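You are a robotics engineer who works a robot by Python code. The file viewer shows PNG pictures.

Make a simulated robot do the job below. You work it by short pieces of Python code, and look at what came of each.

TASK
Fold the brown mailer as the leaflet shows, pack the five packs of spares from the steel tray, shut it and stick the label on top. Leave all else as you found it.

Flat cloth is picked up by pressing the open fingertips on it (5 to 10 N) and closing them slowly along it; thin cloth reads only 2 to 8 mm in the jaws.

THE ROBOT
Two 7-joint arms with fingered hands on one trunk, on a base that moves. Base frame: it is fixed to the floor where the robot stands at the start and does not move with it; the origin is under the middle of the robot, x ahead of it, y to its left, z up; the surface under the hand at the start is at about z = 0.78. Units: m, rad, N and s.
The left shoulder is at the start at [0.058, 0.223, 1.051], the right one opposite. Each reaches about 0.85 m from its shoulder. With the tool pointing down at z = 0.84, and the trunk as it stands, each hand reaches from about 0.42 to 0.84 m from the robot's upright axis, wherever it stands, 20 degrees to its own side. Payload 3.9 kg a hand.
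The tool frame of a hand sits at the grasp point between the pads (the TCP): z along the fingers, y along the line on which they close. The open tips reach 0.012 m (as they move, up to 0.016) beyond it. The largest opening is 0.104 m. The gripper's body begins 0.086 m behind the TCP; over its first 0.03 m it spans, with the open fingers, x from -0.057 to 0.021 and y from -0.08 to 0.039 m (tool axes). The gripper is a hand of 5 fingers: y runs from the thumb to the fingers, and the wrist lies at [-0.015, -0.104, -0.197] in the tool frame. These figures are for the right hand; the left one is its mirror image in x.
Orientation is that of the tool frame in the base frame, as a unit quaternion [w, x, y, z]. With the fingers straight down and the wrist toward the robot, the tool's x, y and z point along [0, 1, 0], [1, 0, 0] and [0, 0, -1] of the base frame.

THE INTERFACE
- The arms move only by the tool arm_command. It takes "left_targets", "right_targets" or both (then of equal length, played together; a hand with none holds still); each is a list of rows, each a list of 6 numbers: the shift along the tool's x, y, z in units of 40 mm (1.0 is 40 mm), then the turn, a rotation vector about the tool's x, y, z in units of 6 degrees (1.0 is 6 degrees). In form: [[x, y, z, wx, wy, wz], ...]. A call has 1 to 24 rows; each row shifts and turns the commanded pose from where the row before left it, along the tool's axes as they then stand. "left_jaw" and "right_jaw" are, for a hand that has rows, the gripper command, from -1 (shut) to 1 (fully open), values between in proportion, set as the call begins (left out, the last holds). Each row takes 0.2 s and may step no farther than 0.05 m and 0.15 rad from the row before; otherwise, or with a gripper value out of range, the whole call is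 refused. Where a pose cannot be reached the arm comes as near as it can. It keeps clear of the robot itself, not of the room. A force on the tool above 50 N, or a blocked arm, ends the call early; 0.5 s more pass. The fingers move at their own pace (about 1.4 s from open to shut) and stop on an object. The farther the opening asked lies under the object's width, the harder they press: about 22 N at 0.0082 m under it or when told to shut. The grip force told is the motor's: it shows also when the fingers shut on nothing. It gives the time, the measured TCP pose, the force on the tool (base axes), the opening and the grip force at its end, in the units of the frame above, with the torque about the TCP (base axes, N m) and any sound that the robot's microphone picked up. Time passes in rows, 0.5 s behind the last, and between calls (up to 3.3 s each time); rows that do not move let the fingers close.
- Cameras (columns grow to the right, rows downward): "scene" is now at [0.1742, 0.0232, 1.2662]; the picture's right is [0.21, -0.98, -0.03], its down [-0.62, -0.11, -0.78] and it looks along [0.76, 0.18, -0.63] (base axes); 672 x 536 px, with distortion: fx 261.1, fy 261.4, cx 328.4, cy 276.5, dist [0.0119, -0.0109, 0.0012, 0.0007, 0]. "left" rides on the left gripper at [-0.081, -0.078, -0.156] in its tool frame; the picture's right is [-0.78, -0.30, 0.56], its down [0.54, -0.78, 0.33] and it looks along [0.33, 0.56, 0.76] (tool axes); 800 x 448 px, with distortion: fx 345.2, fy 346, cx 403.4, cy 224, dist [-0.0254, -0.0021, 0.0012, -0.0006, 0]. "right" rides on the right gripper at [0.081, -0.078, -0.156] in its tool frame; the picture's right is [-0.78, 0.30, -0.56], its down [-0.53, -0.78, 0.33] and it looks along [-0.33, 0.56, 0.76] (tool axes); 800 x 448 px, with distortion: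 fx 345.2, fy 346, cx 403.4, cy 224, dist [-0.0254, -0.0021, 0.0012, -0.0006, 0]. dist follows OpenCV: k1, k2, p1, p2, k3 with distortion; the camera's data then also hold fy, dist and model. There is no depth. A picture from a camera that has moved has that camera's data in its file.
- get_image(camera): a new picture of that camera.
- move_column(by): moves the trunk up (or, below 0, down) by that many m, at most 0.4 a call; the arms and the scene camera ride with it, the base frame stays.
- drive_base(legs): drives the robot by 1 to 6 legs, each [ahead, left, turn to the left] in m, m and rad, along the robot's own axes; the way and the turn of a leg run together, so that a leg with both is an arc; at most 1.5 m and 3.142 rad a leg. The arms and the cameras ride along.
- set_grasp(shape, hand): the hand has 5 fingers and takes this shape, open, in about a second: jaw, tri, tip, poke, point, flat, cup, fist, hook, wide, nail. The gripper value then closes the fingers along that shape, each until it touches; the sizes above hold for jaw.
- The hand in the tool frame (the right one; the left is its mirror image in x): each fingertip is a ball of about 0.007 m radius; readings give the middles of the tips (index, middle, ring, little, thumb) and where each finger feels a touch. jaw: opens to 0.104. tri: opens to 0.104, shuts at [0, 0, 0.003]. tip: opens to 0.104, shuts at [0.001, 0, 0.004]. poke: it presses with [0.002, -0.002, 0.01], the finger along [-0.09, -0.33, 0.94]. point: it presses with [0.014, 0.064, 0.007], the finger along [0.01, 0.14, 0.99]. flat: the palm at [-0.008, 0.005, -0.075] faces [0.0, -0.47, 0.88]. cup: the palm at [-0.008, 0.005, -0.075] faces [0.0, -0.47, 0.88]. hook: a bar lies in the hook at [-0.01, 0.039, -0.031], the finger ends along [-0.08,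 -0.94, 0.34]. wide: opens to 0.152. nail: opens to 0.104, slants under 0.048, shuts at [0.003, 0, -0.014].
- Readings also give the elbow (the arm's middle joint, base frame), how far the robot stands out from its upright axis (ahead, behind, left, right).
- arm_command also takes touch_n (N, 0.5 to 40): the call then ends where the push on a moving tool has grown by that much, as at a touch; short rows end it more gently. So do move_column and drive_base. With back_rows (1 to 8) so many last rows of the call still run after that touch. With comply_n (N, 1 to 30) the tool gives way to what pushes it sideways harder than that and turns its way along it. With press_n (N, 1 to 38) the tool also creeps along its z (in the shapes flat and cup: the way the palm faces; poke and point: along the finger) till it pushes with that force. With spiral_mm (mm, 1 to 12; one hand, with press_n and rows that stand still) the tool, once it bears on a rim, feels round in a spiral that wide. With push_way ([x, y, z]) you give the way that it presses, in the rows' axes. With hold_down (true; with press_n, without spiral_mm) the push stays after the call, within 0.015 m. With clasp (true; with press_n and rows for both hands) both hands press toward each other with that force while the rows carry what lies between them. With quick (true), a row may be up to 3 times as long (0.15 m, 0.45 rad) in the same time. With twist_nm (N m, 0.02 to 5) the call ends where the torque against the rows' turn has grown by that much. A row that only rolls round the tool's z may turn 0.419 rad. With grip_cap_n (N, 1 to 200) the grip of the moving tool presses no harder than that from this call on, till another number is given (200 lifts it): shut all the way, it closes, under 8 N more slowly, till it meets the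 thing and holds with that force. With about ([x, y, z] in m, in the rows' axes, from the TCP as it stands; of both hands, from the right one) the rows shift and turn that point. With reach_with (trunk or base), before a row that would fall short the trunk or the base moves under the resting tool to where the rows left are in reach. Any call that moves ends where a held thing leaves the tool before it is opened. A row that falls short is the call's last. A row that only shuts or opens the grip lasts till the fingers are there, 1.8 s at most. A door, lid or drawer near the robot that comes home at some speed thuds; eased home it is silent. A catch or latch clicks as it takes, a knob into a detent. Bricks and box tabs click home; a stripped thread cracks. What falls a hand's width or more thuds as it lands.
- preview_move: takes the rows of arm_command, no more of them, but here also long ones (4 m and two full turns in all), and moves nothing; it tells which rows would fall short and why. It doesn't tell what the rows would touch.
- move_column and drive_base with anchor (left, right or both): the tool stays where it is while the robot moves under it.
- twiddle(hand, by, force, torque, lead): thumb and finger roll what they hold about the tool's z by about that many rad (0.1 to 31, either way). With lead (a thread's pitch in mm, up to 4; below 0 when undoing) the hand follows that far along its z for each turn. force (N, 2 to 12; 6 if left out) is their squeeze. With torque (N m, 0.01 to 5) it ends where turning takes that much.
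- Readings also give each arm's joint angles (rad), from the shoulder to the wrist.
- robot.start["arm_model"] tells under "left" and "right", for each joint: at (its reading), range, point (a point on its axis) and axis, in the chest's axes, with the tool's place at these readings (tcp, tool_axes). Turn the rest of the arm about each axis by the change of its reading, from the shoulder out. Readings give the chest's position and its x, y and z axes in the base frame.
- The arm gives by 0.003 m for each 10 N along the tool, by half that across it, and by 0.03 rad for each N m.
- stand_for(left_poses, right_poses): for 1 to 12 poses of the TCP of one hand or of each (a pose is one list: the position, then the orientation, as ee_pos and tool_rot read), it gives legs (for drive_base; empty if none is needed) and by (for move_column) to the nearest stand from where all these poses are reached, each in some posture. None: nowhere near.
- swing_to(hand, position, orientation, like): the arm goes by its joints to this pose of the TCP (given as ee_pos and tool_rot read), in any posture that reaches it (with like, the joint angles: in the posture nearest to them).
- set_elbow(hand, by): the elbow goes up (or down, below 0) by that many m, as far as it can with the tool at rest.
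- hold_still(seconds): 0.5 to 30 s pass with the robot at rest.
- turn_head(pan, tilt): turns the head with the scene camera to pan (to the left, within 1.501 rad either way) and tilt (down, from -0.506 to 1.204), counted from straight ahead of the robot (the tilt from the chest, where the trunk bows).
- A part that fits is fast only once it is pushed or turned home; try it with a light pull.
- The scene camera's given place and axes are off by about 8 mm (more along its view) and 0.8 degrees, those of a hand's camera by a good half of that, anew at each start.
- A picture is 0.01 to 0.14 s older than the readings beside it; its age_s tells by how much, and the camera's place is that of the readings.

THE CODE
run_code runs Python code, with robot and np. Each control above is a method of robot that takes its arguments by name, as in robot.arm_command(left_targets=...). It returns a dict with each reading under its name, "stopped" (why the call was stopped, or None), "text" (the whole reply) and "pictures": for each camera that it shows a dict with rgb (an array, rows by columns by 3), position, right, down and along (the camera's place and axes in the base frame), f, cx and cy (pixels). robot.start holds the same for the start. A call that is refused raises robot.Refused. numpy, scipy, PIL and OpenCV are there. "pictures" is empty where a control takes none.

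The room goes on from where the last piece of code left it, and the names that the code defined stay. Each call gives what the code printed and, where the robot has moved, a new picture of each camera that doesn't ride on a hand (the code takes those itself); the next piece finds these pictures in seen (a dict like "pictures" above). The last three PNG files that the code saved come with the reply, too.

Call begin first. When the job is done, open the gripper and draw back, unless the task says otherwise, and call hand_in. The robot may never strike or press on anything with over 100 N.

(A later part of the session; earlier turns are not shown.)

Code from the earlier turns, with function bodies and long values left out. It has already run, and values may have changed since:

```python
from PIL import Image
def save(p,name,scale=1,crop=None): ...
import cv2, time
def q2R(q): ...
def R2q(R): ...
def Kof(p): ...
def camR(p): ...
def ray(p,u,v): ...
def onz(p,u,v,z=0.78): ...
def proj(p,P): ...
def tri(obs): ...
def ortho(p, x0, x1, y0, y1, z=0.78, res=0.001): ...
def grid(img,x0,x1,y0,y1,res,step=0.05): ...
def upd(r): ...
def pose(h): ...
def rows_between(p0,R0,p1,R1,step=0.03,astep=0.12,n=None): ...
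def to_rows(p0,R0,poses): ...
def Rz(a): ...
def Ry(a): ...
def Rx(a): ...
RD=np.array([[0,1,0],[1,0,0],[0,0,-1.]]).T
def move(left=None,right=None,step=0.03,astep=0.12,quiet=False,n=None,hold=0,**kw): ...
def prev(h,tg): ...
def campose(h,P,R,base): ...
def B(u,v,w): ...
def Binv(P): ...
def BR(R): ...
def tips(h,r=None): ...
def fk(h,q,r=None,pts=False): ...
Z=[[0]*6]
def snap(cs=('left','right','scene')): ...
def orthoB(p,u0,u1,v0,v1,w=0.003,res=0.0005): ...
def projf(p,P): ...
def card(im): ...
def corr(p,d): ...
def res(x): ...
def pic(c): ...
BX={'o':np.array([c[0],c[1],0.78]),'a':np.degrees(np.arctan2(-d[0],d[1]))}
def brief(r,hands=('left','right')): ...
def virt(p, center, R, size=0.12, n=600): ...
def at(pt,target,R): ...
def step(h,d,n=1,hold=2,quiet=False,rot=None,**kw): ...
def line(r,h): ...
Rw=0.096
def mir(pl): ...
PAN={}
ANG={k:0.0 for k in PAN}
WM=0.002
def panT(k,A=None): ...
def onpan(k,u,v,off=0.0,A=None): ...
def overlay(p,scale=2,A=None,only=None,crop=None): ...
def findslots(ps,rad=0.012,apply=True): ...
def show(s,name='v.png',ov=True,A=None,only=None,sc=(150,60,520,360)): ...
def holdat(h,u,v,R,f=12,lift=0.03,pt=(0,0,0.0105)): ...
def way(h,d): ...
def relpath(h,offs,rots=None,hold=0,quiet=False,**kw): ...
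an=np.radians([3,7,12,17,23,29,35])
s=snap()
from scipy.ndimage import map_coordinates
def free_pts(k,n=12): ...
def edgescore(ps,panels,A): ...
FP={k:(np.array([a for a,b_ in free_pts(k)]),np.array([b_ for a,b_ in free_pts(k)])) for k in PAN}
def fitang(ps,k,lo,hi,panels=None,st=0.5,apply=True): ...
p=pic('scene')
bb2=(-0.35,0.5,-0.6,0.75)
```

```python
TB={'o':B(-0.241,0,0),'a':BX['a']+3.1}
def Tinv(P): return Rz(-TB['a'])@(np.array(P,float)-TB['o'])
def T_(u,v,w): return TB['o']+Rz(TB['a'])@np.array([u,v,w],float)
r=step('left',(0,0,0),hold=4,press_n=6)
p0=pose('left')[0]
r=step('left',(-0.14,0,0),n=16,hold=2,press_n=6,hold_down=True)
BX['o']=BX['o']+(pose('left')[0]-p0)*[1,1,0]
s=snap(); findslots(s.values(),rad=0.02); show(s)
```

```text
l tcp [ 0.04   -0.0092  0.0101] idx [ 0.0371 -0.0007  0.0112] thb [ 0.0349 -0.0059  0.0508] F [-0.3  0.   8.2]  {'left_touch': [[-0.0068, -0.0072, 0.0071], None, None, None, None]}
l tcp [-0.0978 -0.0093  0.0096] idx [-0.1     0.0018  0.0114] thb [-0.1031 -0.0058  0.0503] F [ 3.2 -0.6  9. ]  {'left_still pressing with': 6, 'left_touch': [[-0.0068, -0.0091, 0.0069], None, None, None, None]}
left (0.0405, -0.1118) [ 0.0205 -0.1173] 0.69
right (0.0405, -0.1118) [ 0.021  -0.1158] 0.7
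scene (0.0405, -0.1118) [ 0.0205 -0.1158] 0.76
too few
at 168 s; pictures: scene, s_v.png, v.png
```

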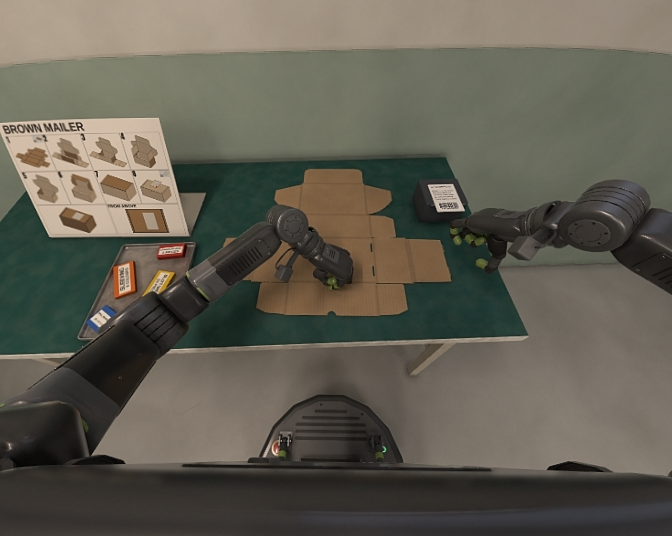

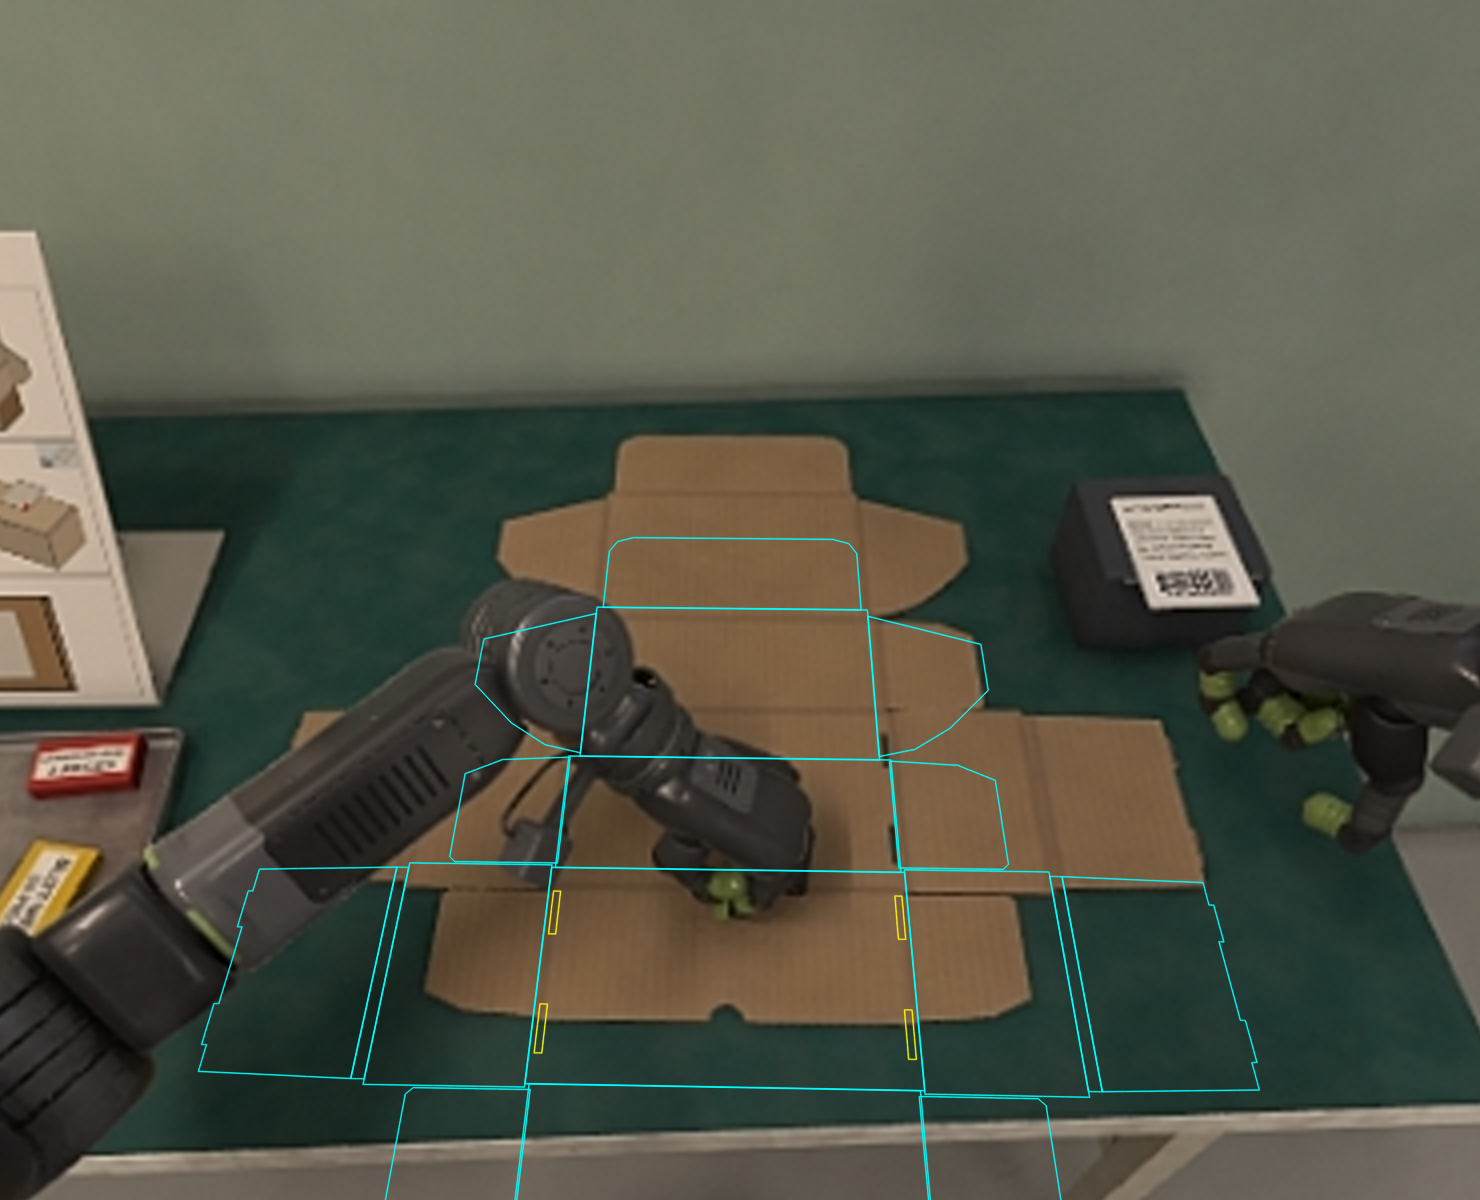

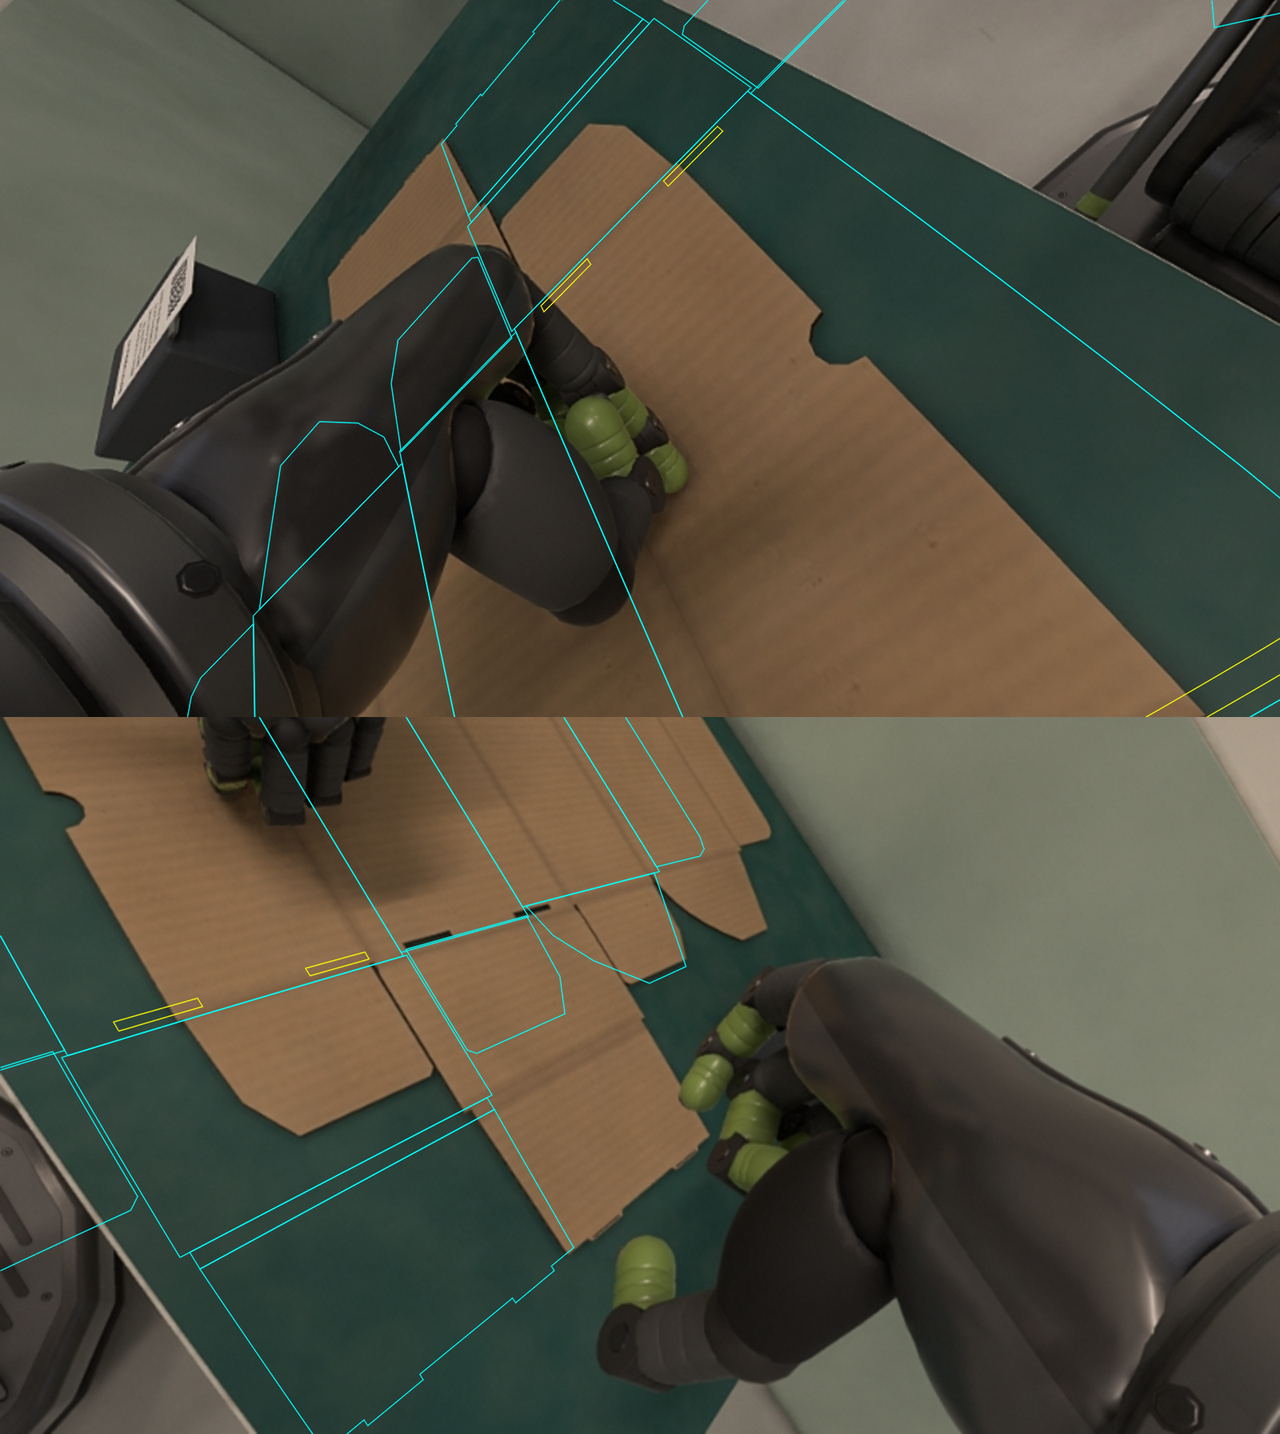

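```python
r=step('left',(0,0,0.04),n=3,hold=0)
BX['o']=B(0.138,0,0)
r=upd(robot.set_grasp(shape='jaw',hand='left'))
r=move(left=(B(0.02,0.0,0.035),BR(Rz(-90)@RD)))
s=snap(); findslots(s.values(),rad=0.02)
r=move(left=(B(0.02,0.0,0.0),None),step=0.004,touch_n=2,quiet=True)
r=step('left',(0,0,0),hold=4,press_n=6)
p0=pose('left')[0]
r=step('left',(-0.04,0,0),n=6,hold=2,press_n=6,hold_down=True)
BX['o']=BX['o']+(pose('left')[0]-p0)*[1,1,0]
s=snap(); findslots(s.values(),rad=0.02); show({'scene':s['scene']})
```

```text
l tcp [ 0.0362 -0.0094  0.0461] idx [ 0.0345 -0.0082  0.0442] thb [ 0.0312 -0.0061  0.0868] F [-0.3 -0.3  0.1]  {}
t=172.1 stopped=None
 left tcp=[0.0226 0.0017 0.0325] idx=[ 0.0167 -0.056   0.0295] thb=[0.0227 0.0605 0.0302] F=[-0.4 -0.2 -0.7] op=0.0979 gf=0.0
left (-0.0405, -0.1118) [-0.0415 -0.1138] 0.98
right (0.0405, -0.1118) [ 0.037  -0.1118] 0.97
right (-0.0405, -0.1118) [-0.0435 -0.1123] 0.98
scene (0.0405, 0.1118) [0.039  0.1118] 0.96
scene (-0.0405, 0.1118) [-0.0405  0.1118] 0.93
scene (0.0405, -0.1118) [ 0.04   -0.1118] 0.95
scene (-0.0405, -0.1118) [-0.0405 -0.1118] 0.97
shift [-0.0013 -0.0004] turn -0.13 res 0.002
l tcp [ 0.0216 -0.0009  0.014 ] idx [ 0.0159 -0.0587  0.0119] thb [0.0217 0.0578 0.0108] F [-0.6  0.6  4.6]  {'left_touch': [None, [0.0078, 0.0612, 0.011], None, None, None]}
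l tcp [-0.0178 -0.0018  0.0132] idx [-0.0232 -0.0596  0.0109] thb [-0.0179  0.0584  0.0115] F [ 2.2 -0.6  5.7]  {'left_still pressing with': 6, 'left_touch': [None, [0.0057, 0.0621, 0.0108], None, None, None]}
right (0.0405, -0.1118) [ 0.0385 -0.1168] 0.69
scene (0.0405, -0.1118) [ 0.0415 -0.1168] 0.72
too few
at 180 s; pictures: scene, s_v.png
```

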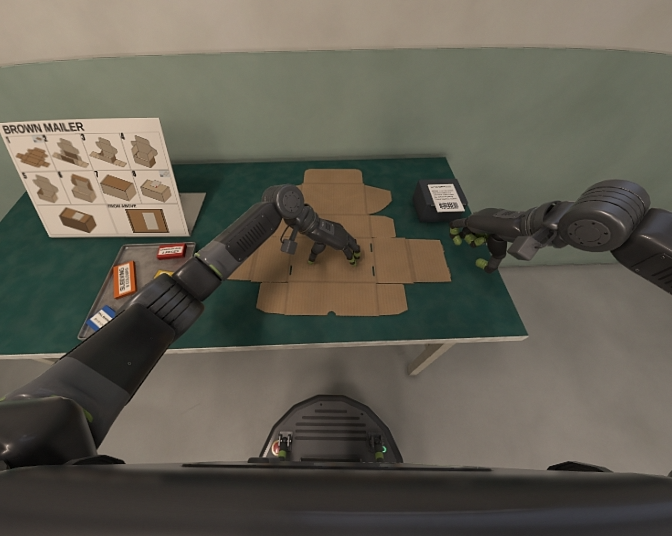

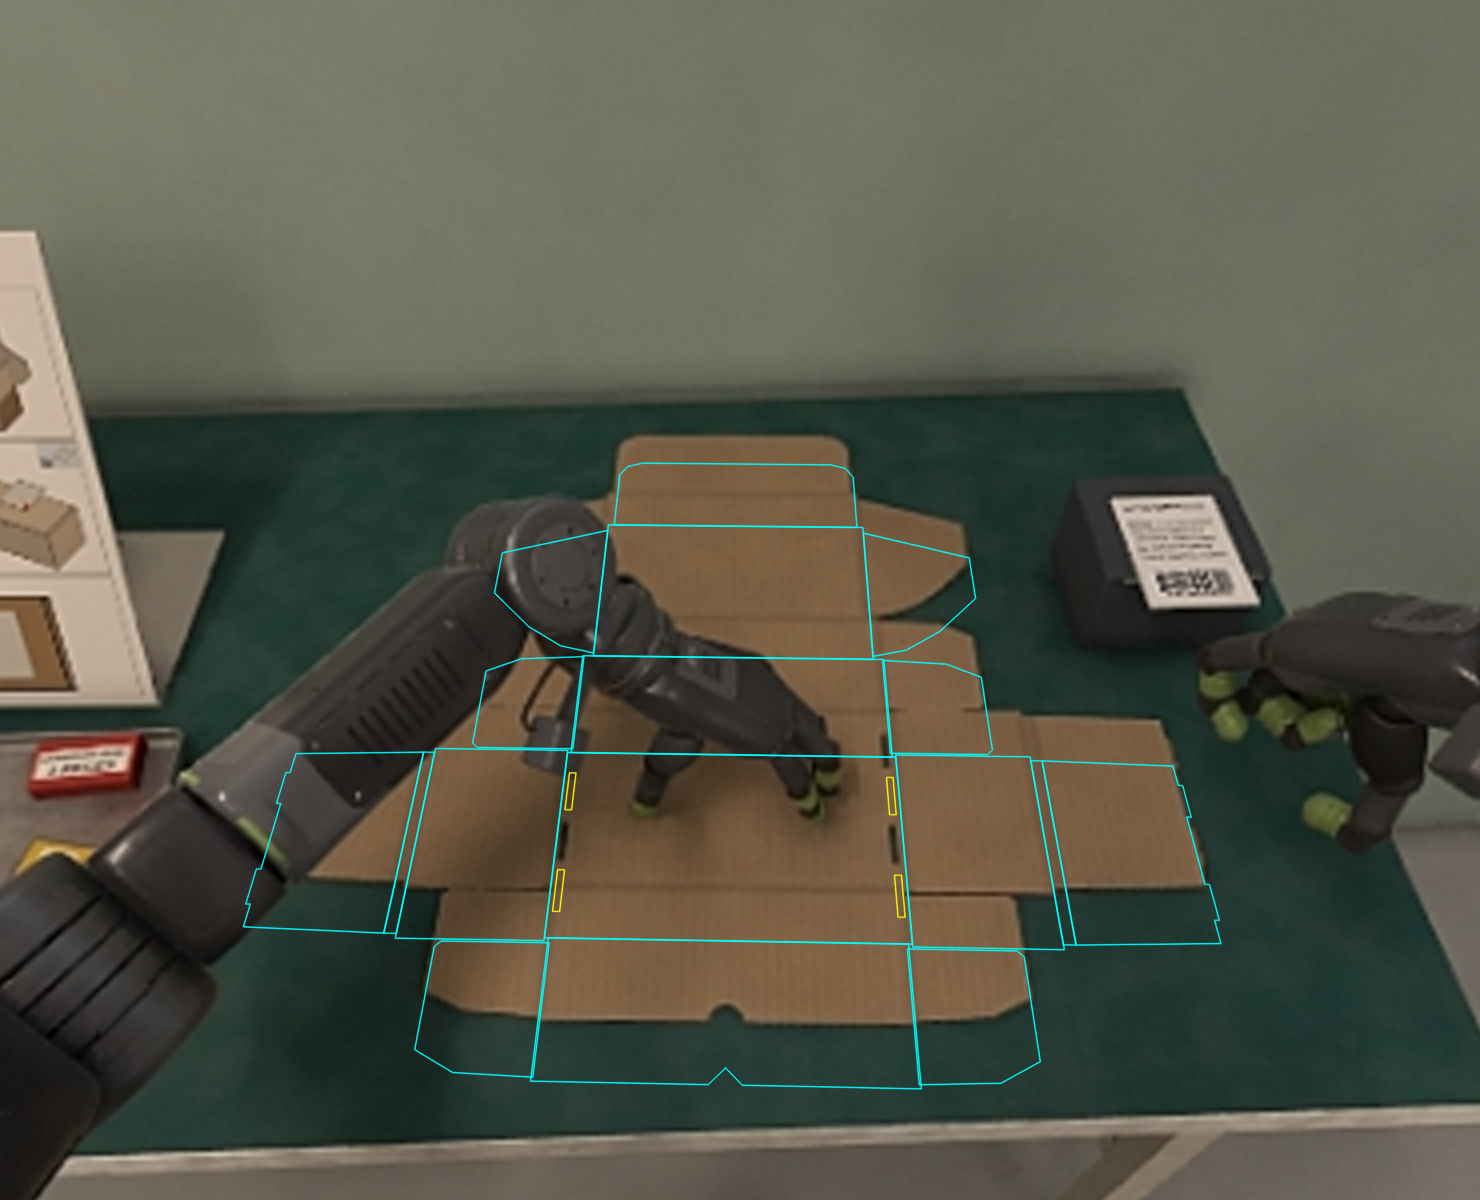

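```python
r=step('left',(0,0,0.04),n=3,hold=0)
BX['o']=B(0.0394,0.001,0)
r=upd(robot.set_grasp(shape='flat',hand='left')); print(r['left_fingertips'])
MID=np.array(r['left_fingertips'][1])
Rf=BR(Rz(-70)@Ry(5)@RD)
r=move(left=at(MID,B(0.03,-0.01,0.03),Rf))
r=move(left=at(MID,B(0.03,-0.01,0.0),Rf),step=0.004,touch_n=2,quiet=True)
r=step('left',(0,0,0),hold=4,press_n=4,push_way=way('left',(0,0,-1)))
p0=pose('left')[0]
r=step('left',(-0.04,0,0),n=6,hold=2,press_n=4,push_way=way('left',(0,0,-1)))
s=snap(); findslots([s['scene']],rad=0.02,apply=False); show({'scene':s['scene']})
```

```text
l tcp [ 0.022  -0.0016  0.0482] idx [ 0.0164 -0.0593  0.0452] thb [0.022  0.0586 0.0473] F [-1.2  0.9  0.2]  {}
[[-0.0119, 0.0941, -0.0219], [0.0106, 0.1029, -0.0165], [0.0319, 0.0949, -0.0217], [0.0537, 0.0722, -0.0318], [-0.0487, 0.05, -0.0436]]
t=185.2 stopped=None
 left tcp=[-0.0182  0.087   0.0244] idx=[ 0.0048 -0.005   0.0374] thb=[-0.0349  0.0173  0.0668] F=[-0.2  0.1  0.7] op=0.0003 gf=0.0
l tcp [-0.016   0.0838 -0.004 ] idx [ 0.0056 -0.0094  0.0091] thb [-0.0332  0.0146  0.0391] F [0.5 0.8 2.7]  {'left_touch': [None, [0.0111, 0.1073, -0.0148], None, None, None]}
l tcp [-0.0551  0.0828 -0.0033] idx [-0.033  -0.0102  0.0104] thb [-0.0721  0.0137  0.04  ] F [ 1.8 -0.2  4. ]  {'left_touch': [None, [0.0108, 0.1063, -0.0151], None, None, None]}
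scene (-0.0405, 0.1118) [-0.0415  0.1118] 0.72
scene (0.0405, -0.1118) [ 0.0415 -0.1113] 0.96
scene (-0.0405, -0.1118) [-0.039  -0.1118] 0.98
shift [0.0001 0.0003] turn 0.55 res 0.0003
at 191 s; pictures: scene, s_v.png
```

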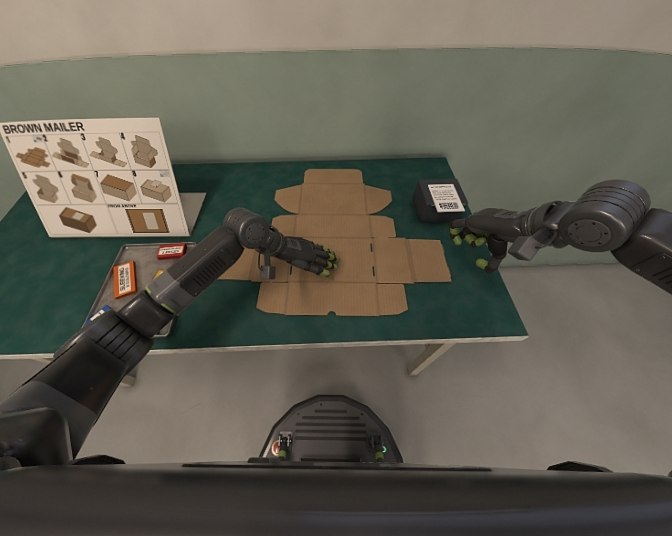

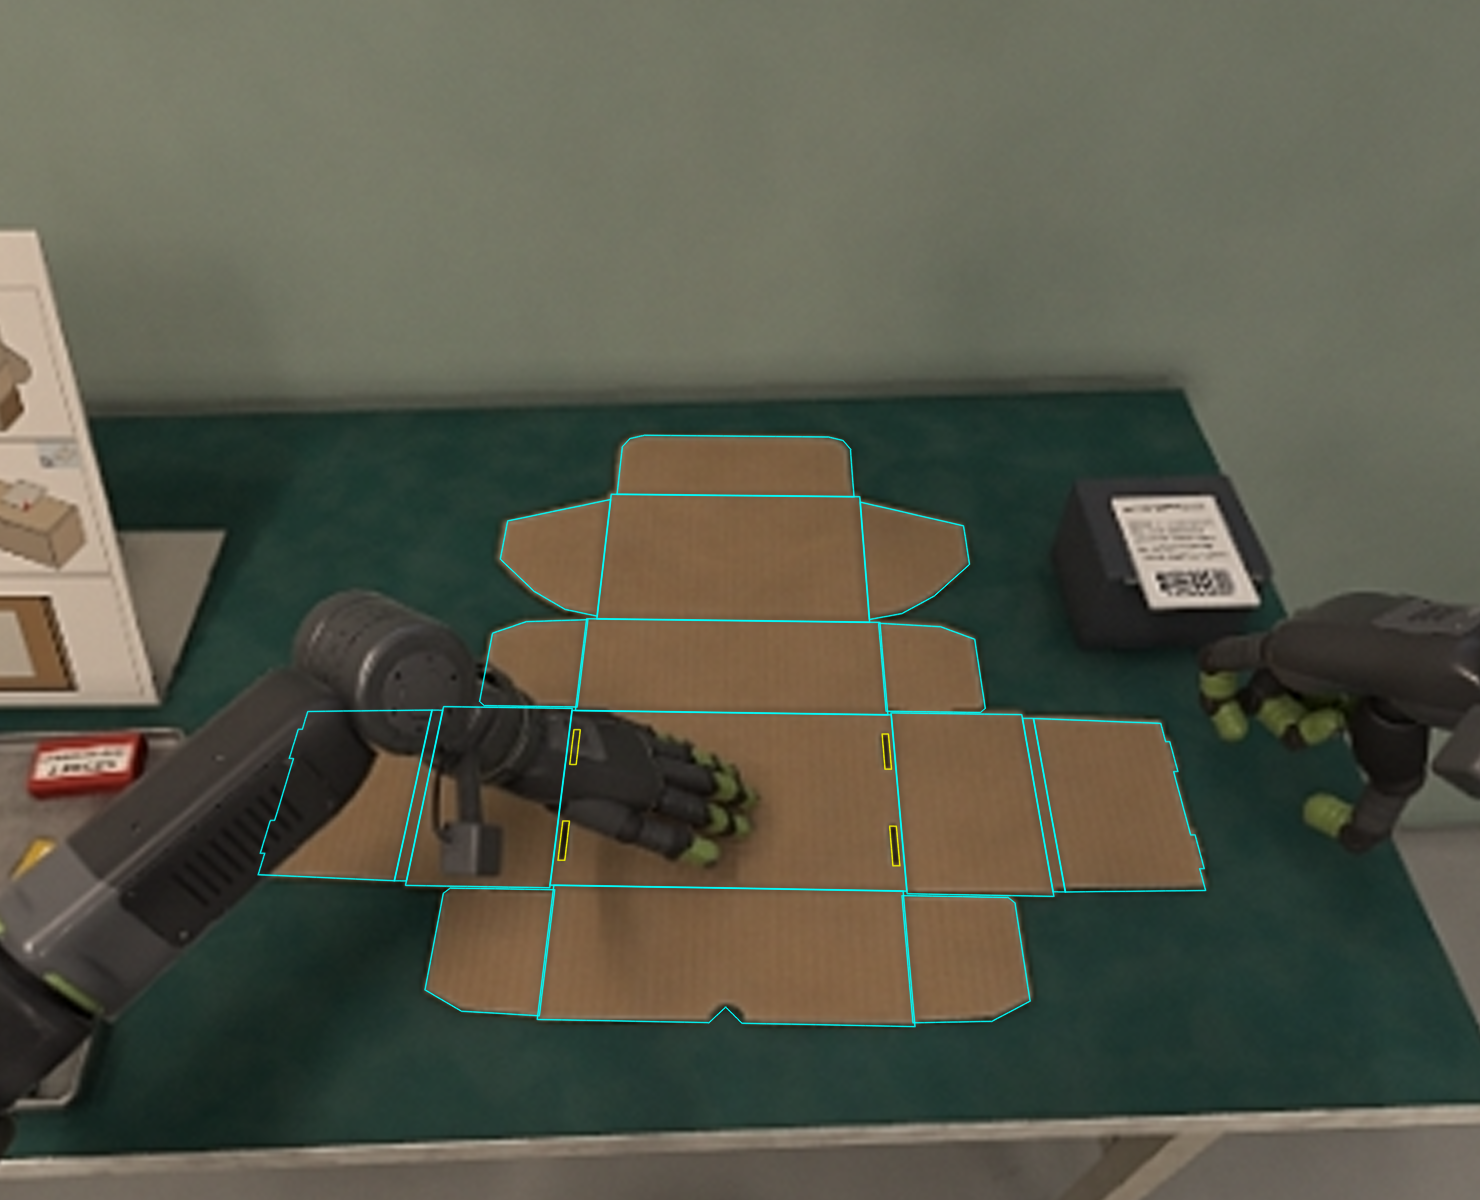

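```python
findslots([s['scene']],rad=0.02)
r=step('left',(0,0,0.06),n=3,hold=0)
r=upd(robot.set_grasp(shape='nail',hand='left'))
IDX=np.array([0,0.0335,-0.0095])
Rl=BR(Rz(-15)@Ry(8)@RD); Rr=BR(Rz(15)@Ry(8)@RD)
r=move(left=at(IDX,B(0.092,0.24,0.06),Rl),right=at(IDX,B(0.092,-0.24,0.06),Rr),left_jaw=0.05,right_jaw=0.05)
r=move(left=at(IDX,B(0.092,0.24,0.02),Rl),right=at(IDX,B(0.092,-0.24,0.02),Rr))
for h,R,sg in(('left',Rl,1),('right',Rr,-1)):
    r=move(**{h:at(IDX,B(0.092,sg*0.24,0.0),R)},step=0.003,touch_n=1.5,quiet=True); line(r,h)
s=snap(); show(s,only=['base','iL','iR'])
```

```text
scene (-0.0405, 0.1118) [-0.0415  0.1118] 0.72
scene (0.0405, -0.1118) [ 0.0415 -0.1113] 0.96
scene (-0.0405, -0.1118) [-0.039  -0.1118] 0.98
shift [0.0001 0.0003] turn 0.55 res 0.0003
l tcp [-0.0549  0.0828  0.0538] idx [-0.0344 -0.0108  0.0661] thb [-0.0728  0.0134  0.0964] F [ 0.2 -0.4  0.8]  {}
t=195.8 stopped=None
 left tcp=[0.06   0.2523 0.0547] idx=[0.0938 0.2431 0.0596] thb=[0.0286 0.2609 0.0695] F=[0.5 0.3 0.4] op=0.0547 gf=0.1
 right tcp=[ 0.0599 -0.2492  0.0544] idx=[ 0.094  -0.2399  0.0586] thb=[ 0.027  -0.2569  0.069 ] F=[-0.2 -0.4  0.9] op=0.0546 gf=0.2
t=197.3 stopped=None
 left tcp=[0.0592 0.2455 0.0148] idx=[0.0929 0.2363 0.0197] thb=[0.0277 0.2541 0.0296] F=[ 0.5 -0.2  0.6] op=0.0547 gf=0.0
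 right tcp=[ 0.0564 -0.2482  0.0157] idx=[ 0.0905 -0.2389  0.0199] thb=[ 0.0235 -0.2559  0.0303] F=[0.3 0.5 0.7] op=0.0546 gf=0.1
l tcp [0.058  0.247  0.0041] idx [0.0918 0.2381 0.0093] thb [0.0263 0.2554 0.0186] F [ 0.3 -0.4 -0.1] STOP {}
r tcp [ 0.0594 -0.2507  0.0034] idx [ 0.0935 -0.2413  0.0076] thb [ 0.0265 -0.2583  0.018 ] F [ 0.5 -1.   1. ] STOP {'right_touch': [[0.0032, 0.0329, -0.0006], None, None, None, None]}
at 201 s; pictures: scene, s_v.png, v.png
```

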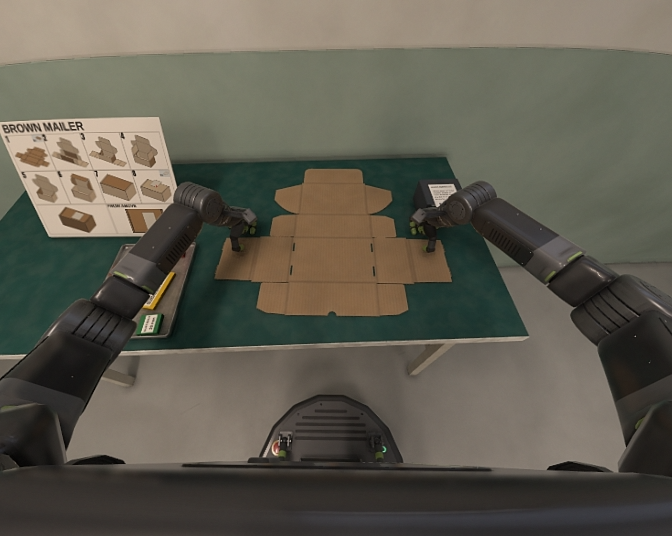

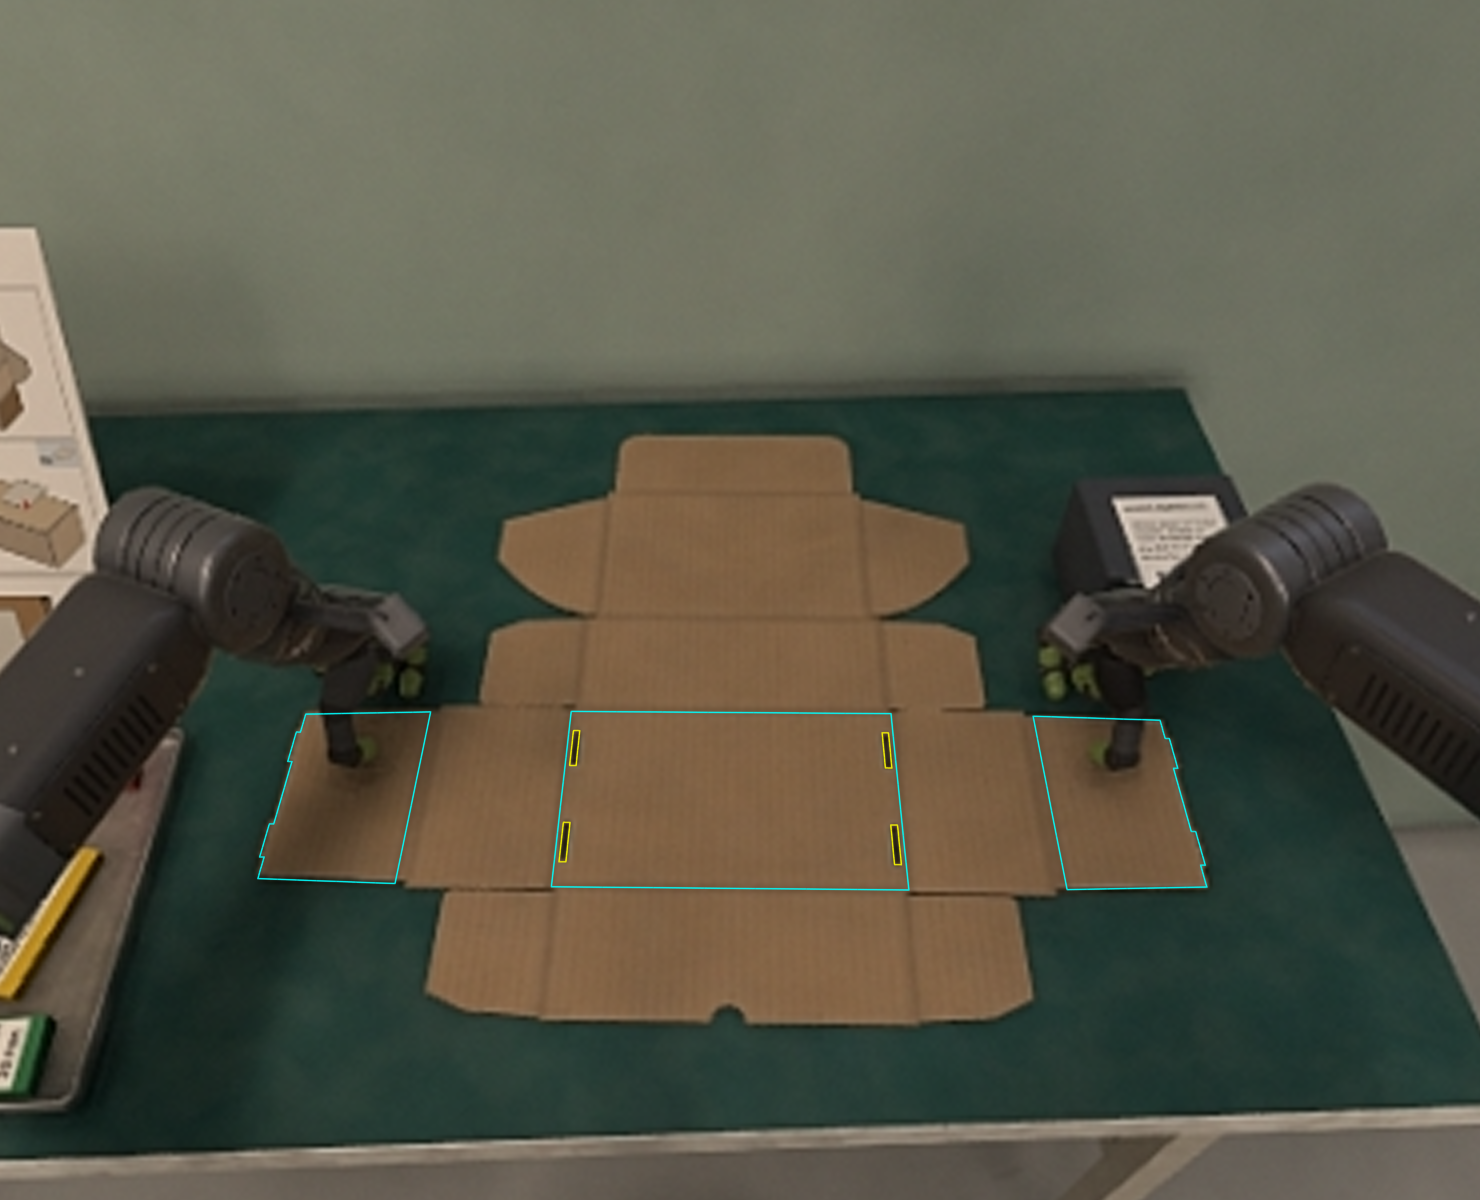

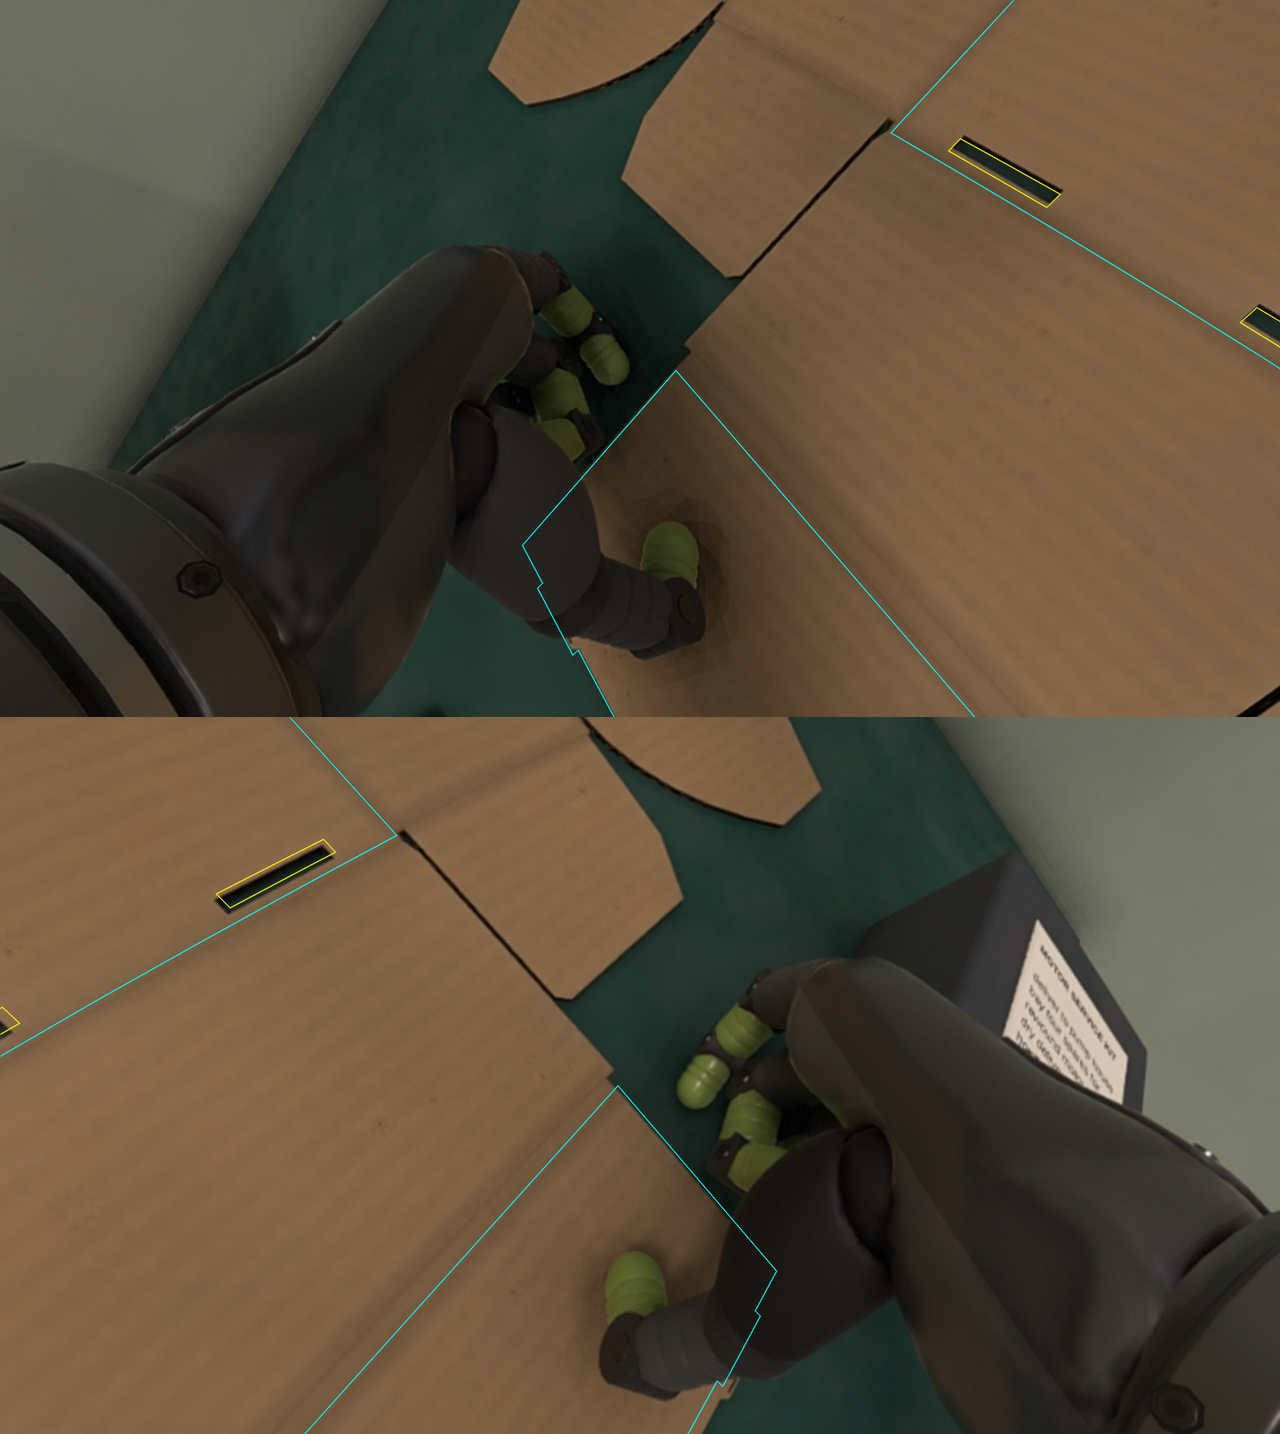

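```python
def step2(dl,dr,n=1,hold=2,**kw):
    a={}
    for h,d in(('left',dl),('right',dr)):
        P,R=pose(h); a[h+'_targets']=to_rows(P,R,rows_between(P,R,P+Rz(BX['a'])@np.array(d,float),R,n=n))+Z*hold
    r=upd(robot.arm_command(**a,**kw)); line(r,'left'); line(r,'right'); return r
r=step2((0,0,0),(0,0,0),hold=3,press_n=2)
r=step2((-0.04,0,0),(-0.04,0,0),n=10,press_n=2)
BX['o']=B(-0.025,0,0)
s=snap(); findslots(s.values(),rad=0.02); show({'scene':s['scene']})
```

```text
l tcp [0.0597 0.246  0.0048] idx [0.0934 0.2371 0.0102] thb [0.0279 0.2543 0.0191] F [0.4 0.2 1.8]  {'left_touch': [[-0.0025, 0.0317, -0.0012], None, None, None, None]}
r tcp [ 0.0589 -0.2503  0.0034] idx [ 0.093  -0.2411  0.0078] thb [ 0.0259 -0.2581  0.0178] F [ 0.5 -0.7  2.2]  {'right_touch': [[0.004, 0.0326, -0.0011], None, None, None, None]}
l tcp [0.0191 0.2462 0.0038] idx [0.0528 0.2373 0.009 ] thb [-0.0126  0.2546  0.0183] F [ 0.8 -0.4  0.8]  {'left_touch': [[-0.0026, 0.0306, -0.0022], None, None, None, None]}
r tcp [ 0.0202 -0.2483  0.0046] idx [ 0.0542 -0.239   0.009 ] thb [-0.0122 -0.2567  0.0195] F [ 1.8 -0.   2. ]  {'right_touch': [[0.0012, 0.0319, -0.003], None, None, None, None]}
left (0.0405, 0.1118) [0.042  0.1088] 0.96
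right (0.0405, -0.1118) [ 0.043  -0.1128] 0.97
scene (0.0405, 0.1118) [0.0425 0.1113] 0.96
scene (-0.0405, 0.1118) [-0.039   0.1113] 0.97
scene (0.0405, -0.1118) [ 0.0435 -0.1123] 0.97
scene (-0.0405, -0.1118) [-0.037  -0.1128] 0.98
shift [ 0.0023 -0.0011] turn 0.27 res 0.002
at 205 s; pictures: scene, s_v.png
```

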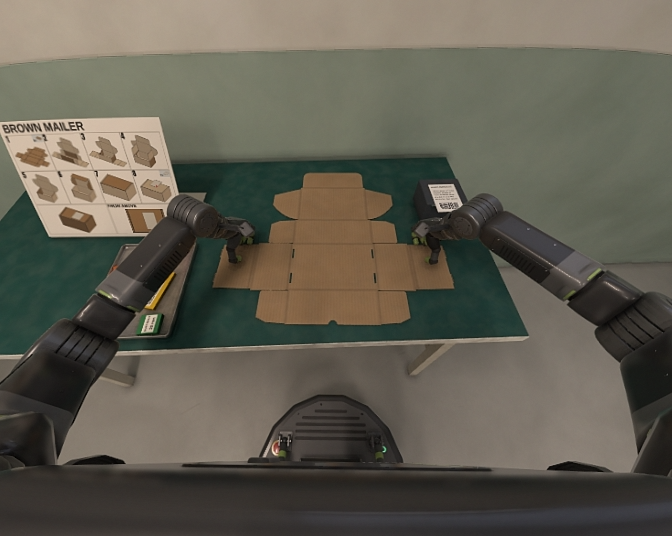

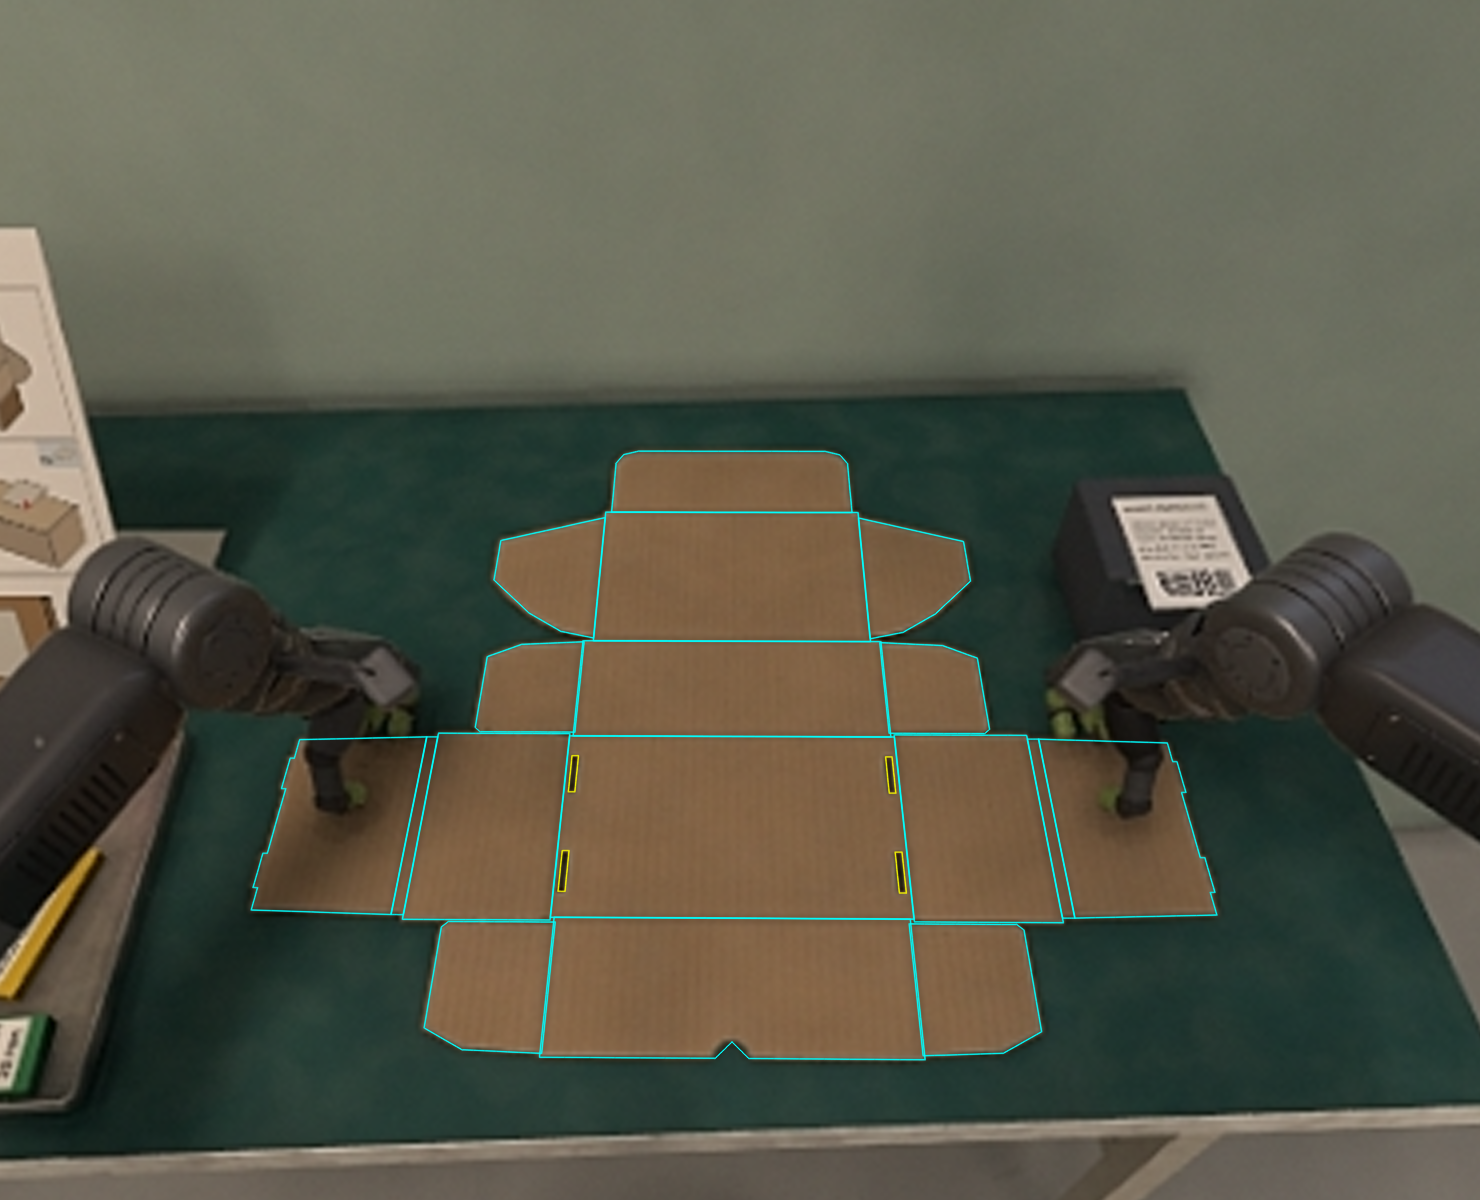

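```python
r=upd(robot.drive_base(legs=[[-0.12,0,0]],anchor='both')); brief(r); print(r['robot x, y, heading'])
r=step2((0,0,0),(0,0,0),hold=3,press_n=2)
r=step2((-0.125,0,0),(-0.105,0,0),n=20,press_n=2)
BX['o']=B(-0.115,0,0); BX['a']+=2.4
s=snap(); findslots(s.values(),rad=0.02); show({'scene':s['scene']}); print(Tinv(BX['o']),BX['a']-TB['a'])
```

```text
t=208.2 stopped=None
 left tcp=[0.0398 0.2472 0.0042] idx=[0.0736 0.2382 0.0094] thb=[0.0082 0.2557 0.0187] F=[ 0.9 -0.8  1.3] op=0.0545 gf=0.1
 right tcp=[ 0.0404 -0.2491  0.0033] idx=[ 0.0731 -0.24    0.0076] thb=[ 0.008  -0.2572  0.0182] F=[ 0.5 -0.1  3.1] op=0.0544 gf=0.1
  left_touch: [[-0.0017, 0.0314, -0.0029], None, None, None, None]
  right_touch: [[0.0004, 0.0293, -0.0028], None, None, None, None]
[-0.0891, 0.3512, -0.216]
l tcp [0.0399 0.2474 0.0039] idx [0.0736 0.2384 0.0091] thb [0.0083 0.256  0.0184] F [ 0.3 -0.   1.1]  {'left_touch': [[-0.0018, 0.0323, -0.0018], None, None, None, None]}
r tcp [ 0.0406 -0.2494  0.0032] idx [ 0.074  -0.2405  0.008 ] thb [ 0.0082 -0.2575  0.0181] F [ 0.6 -0.2  1.7]  {'right_touch': [[0.003, 0.0319, -0.0022], None, None, None, None]}
l tcp [-0.0843  0.2477  0.0044] idx [-0.049   0.2381  0.0094] thb [-0.116   0.2563  0.0188] F [ 1.7 -0.8  2.4]  {'left_touch': [[-0.0012, 0.0326, -0.0033], None, None, None, None]}
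r tcp [-0.0656 -0.2489  0.0037] idx [-0.0322 -0.24    0.0087] thb [-0.098  -0.2571  0.0185] F [1.  0.1 2. ]  {'right_touch': [[0.0013, 0.0327, -0.0015], None, None, None, None]}
left (0.0405, 0.1118) [0.038  0.1073] 0.97
right (0.0405, -0.1118) [ 0.037  -0.1158] 0.98
scene (0.0405, 0.1118) [0.039  0.1083] 0.95
scene (-0.0405, 0.1118) [-0.042   0.1083] 0.97
scene (0.0405, -0.1118) [ 0.038  -0.1153] 0.97
scene (-0.0405, -0.1118) [-0.043  -0.1153] 0.97
shift [-0.0023 -0.0037] turn -0.26 res 0.0007
[ 0.09986073 -0.01192836  0.        ] -0.2652058889699269
at 214 s; pictures: scene, s_v.png
```

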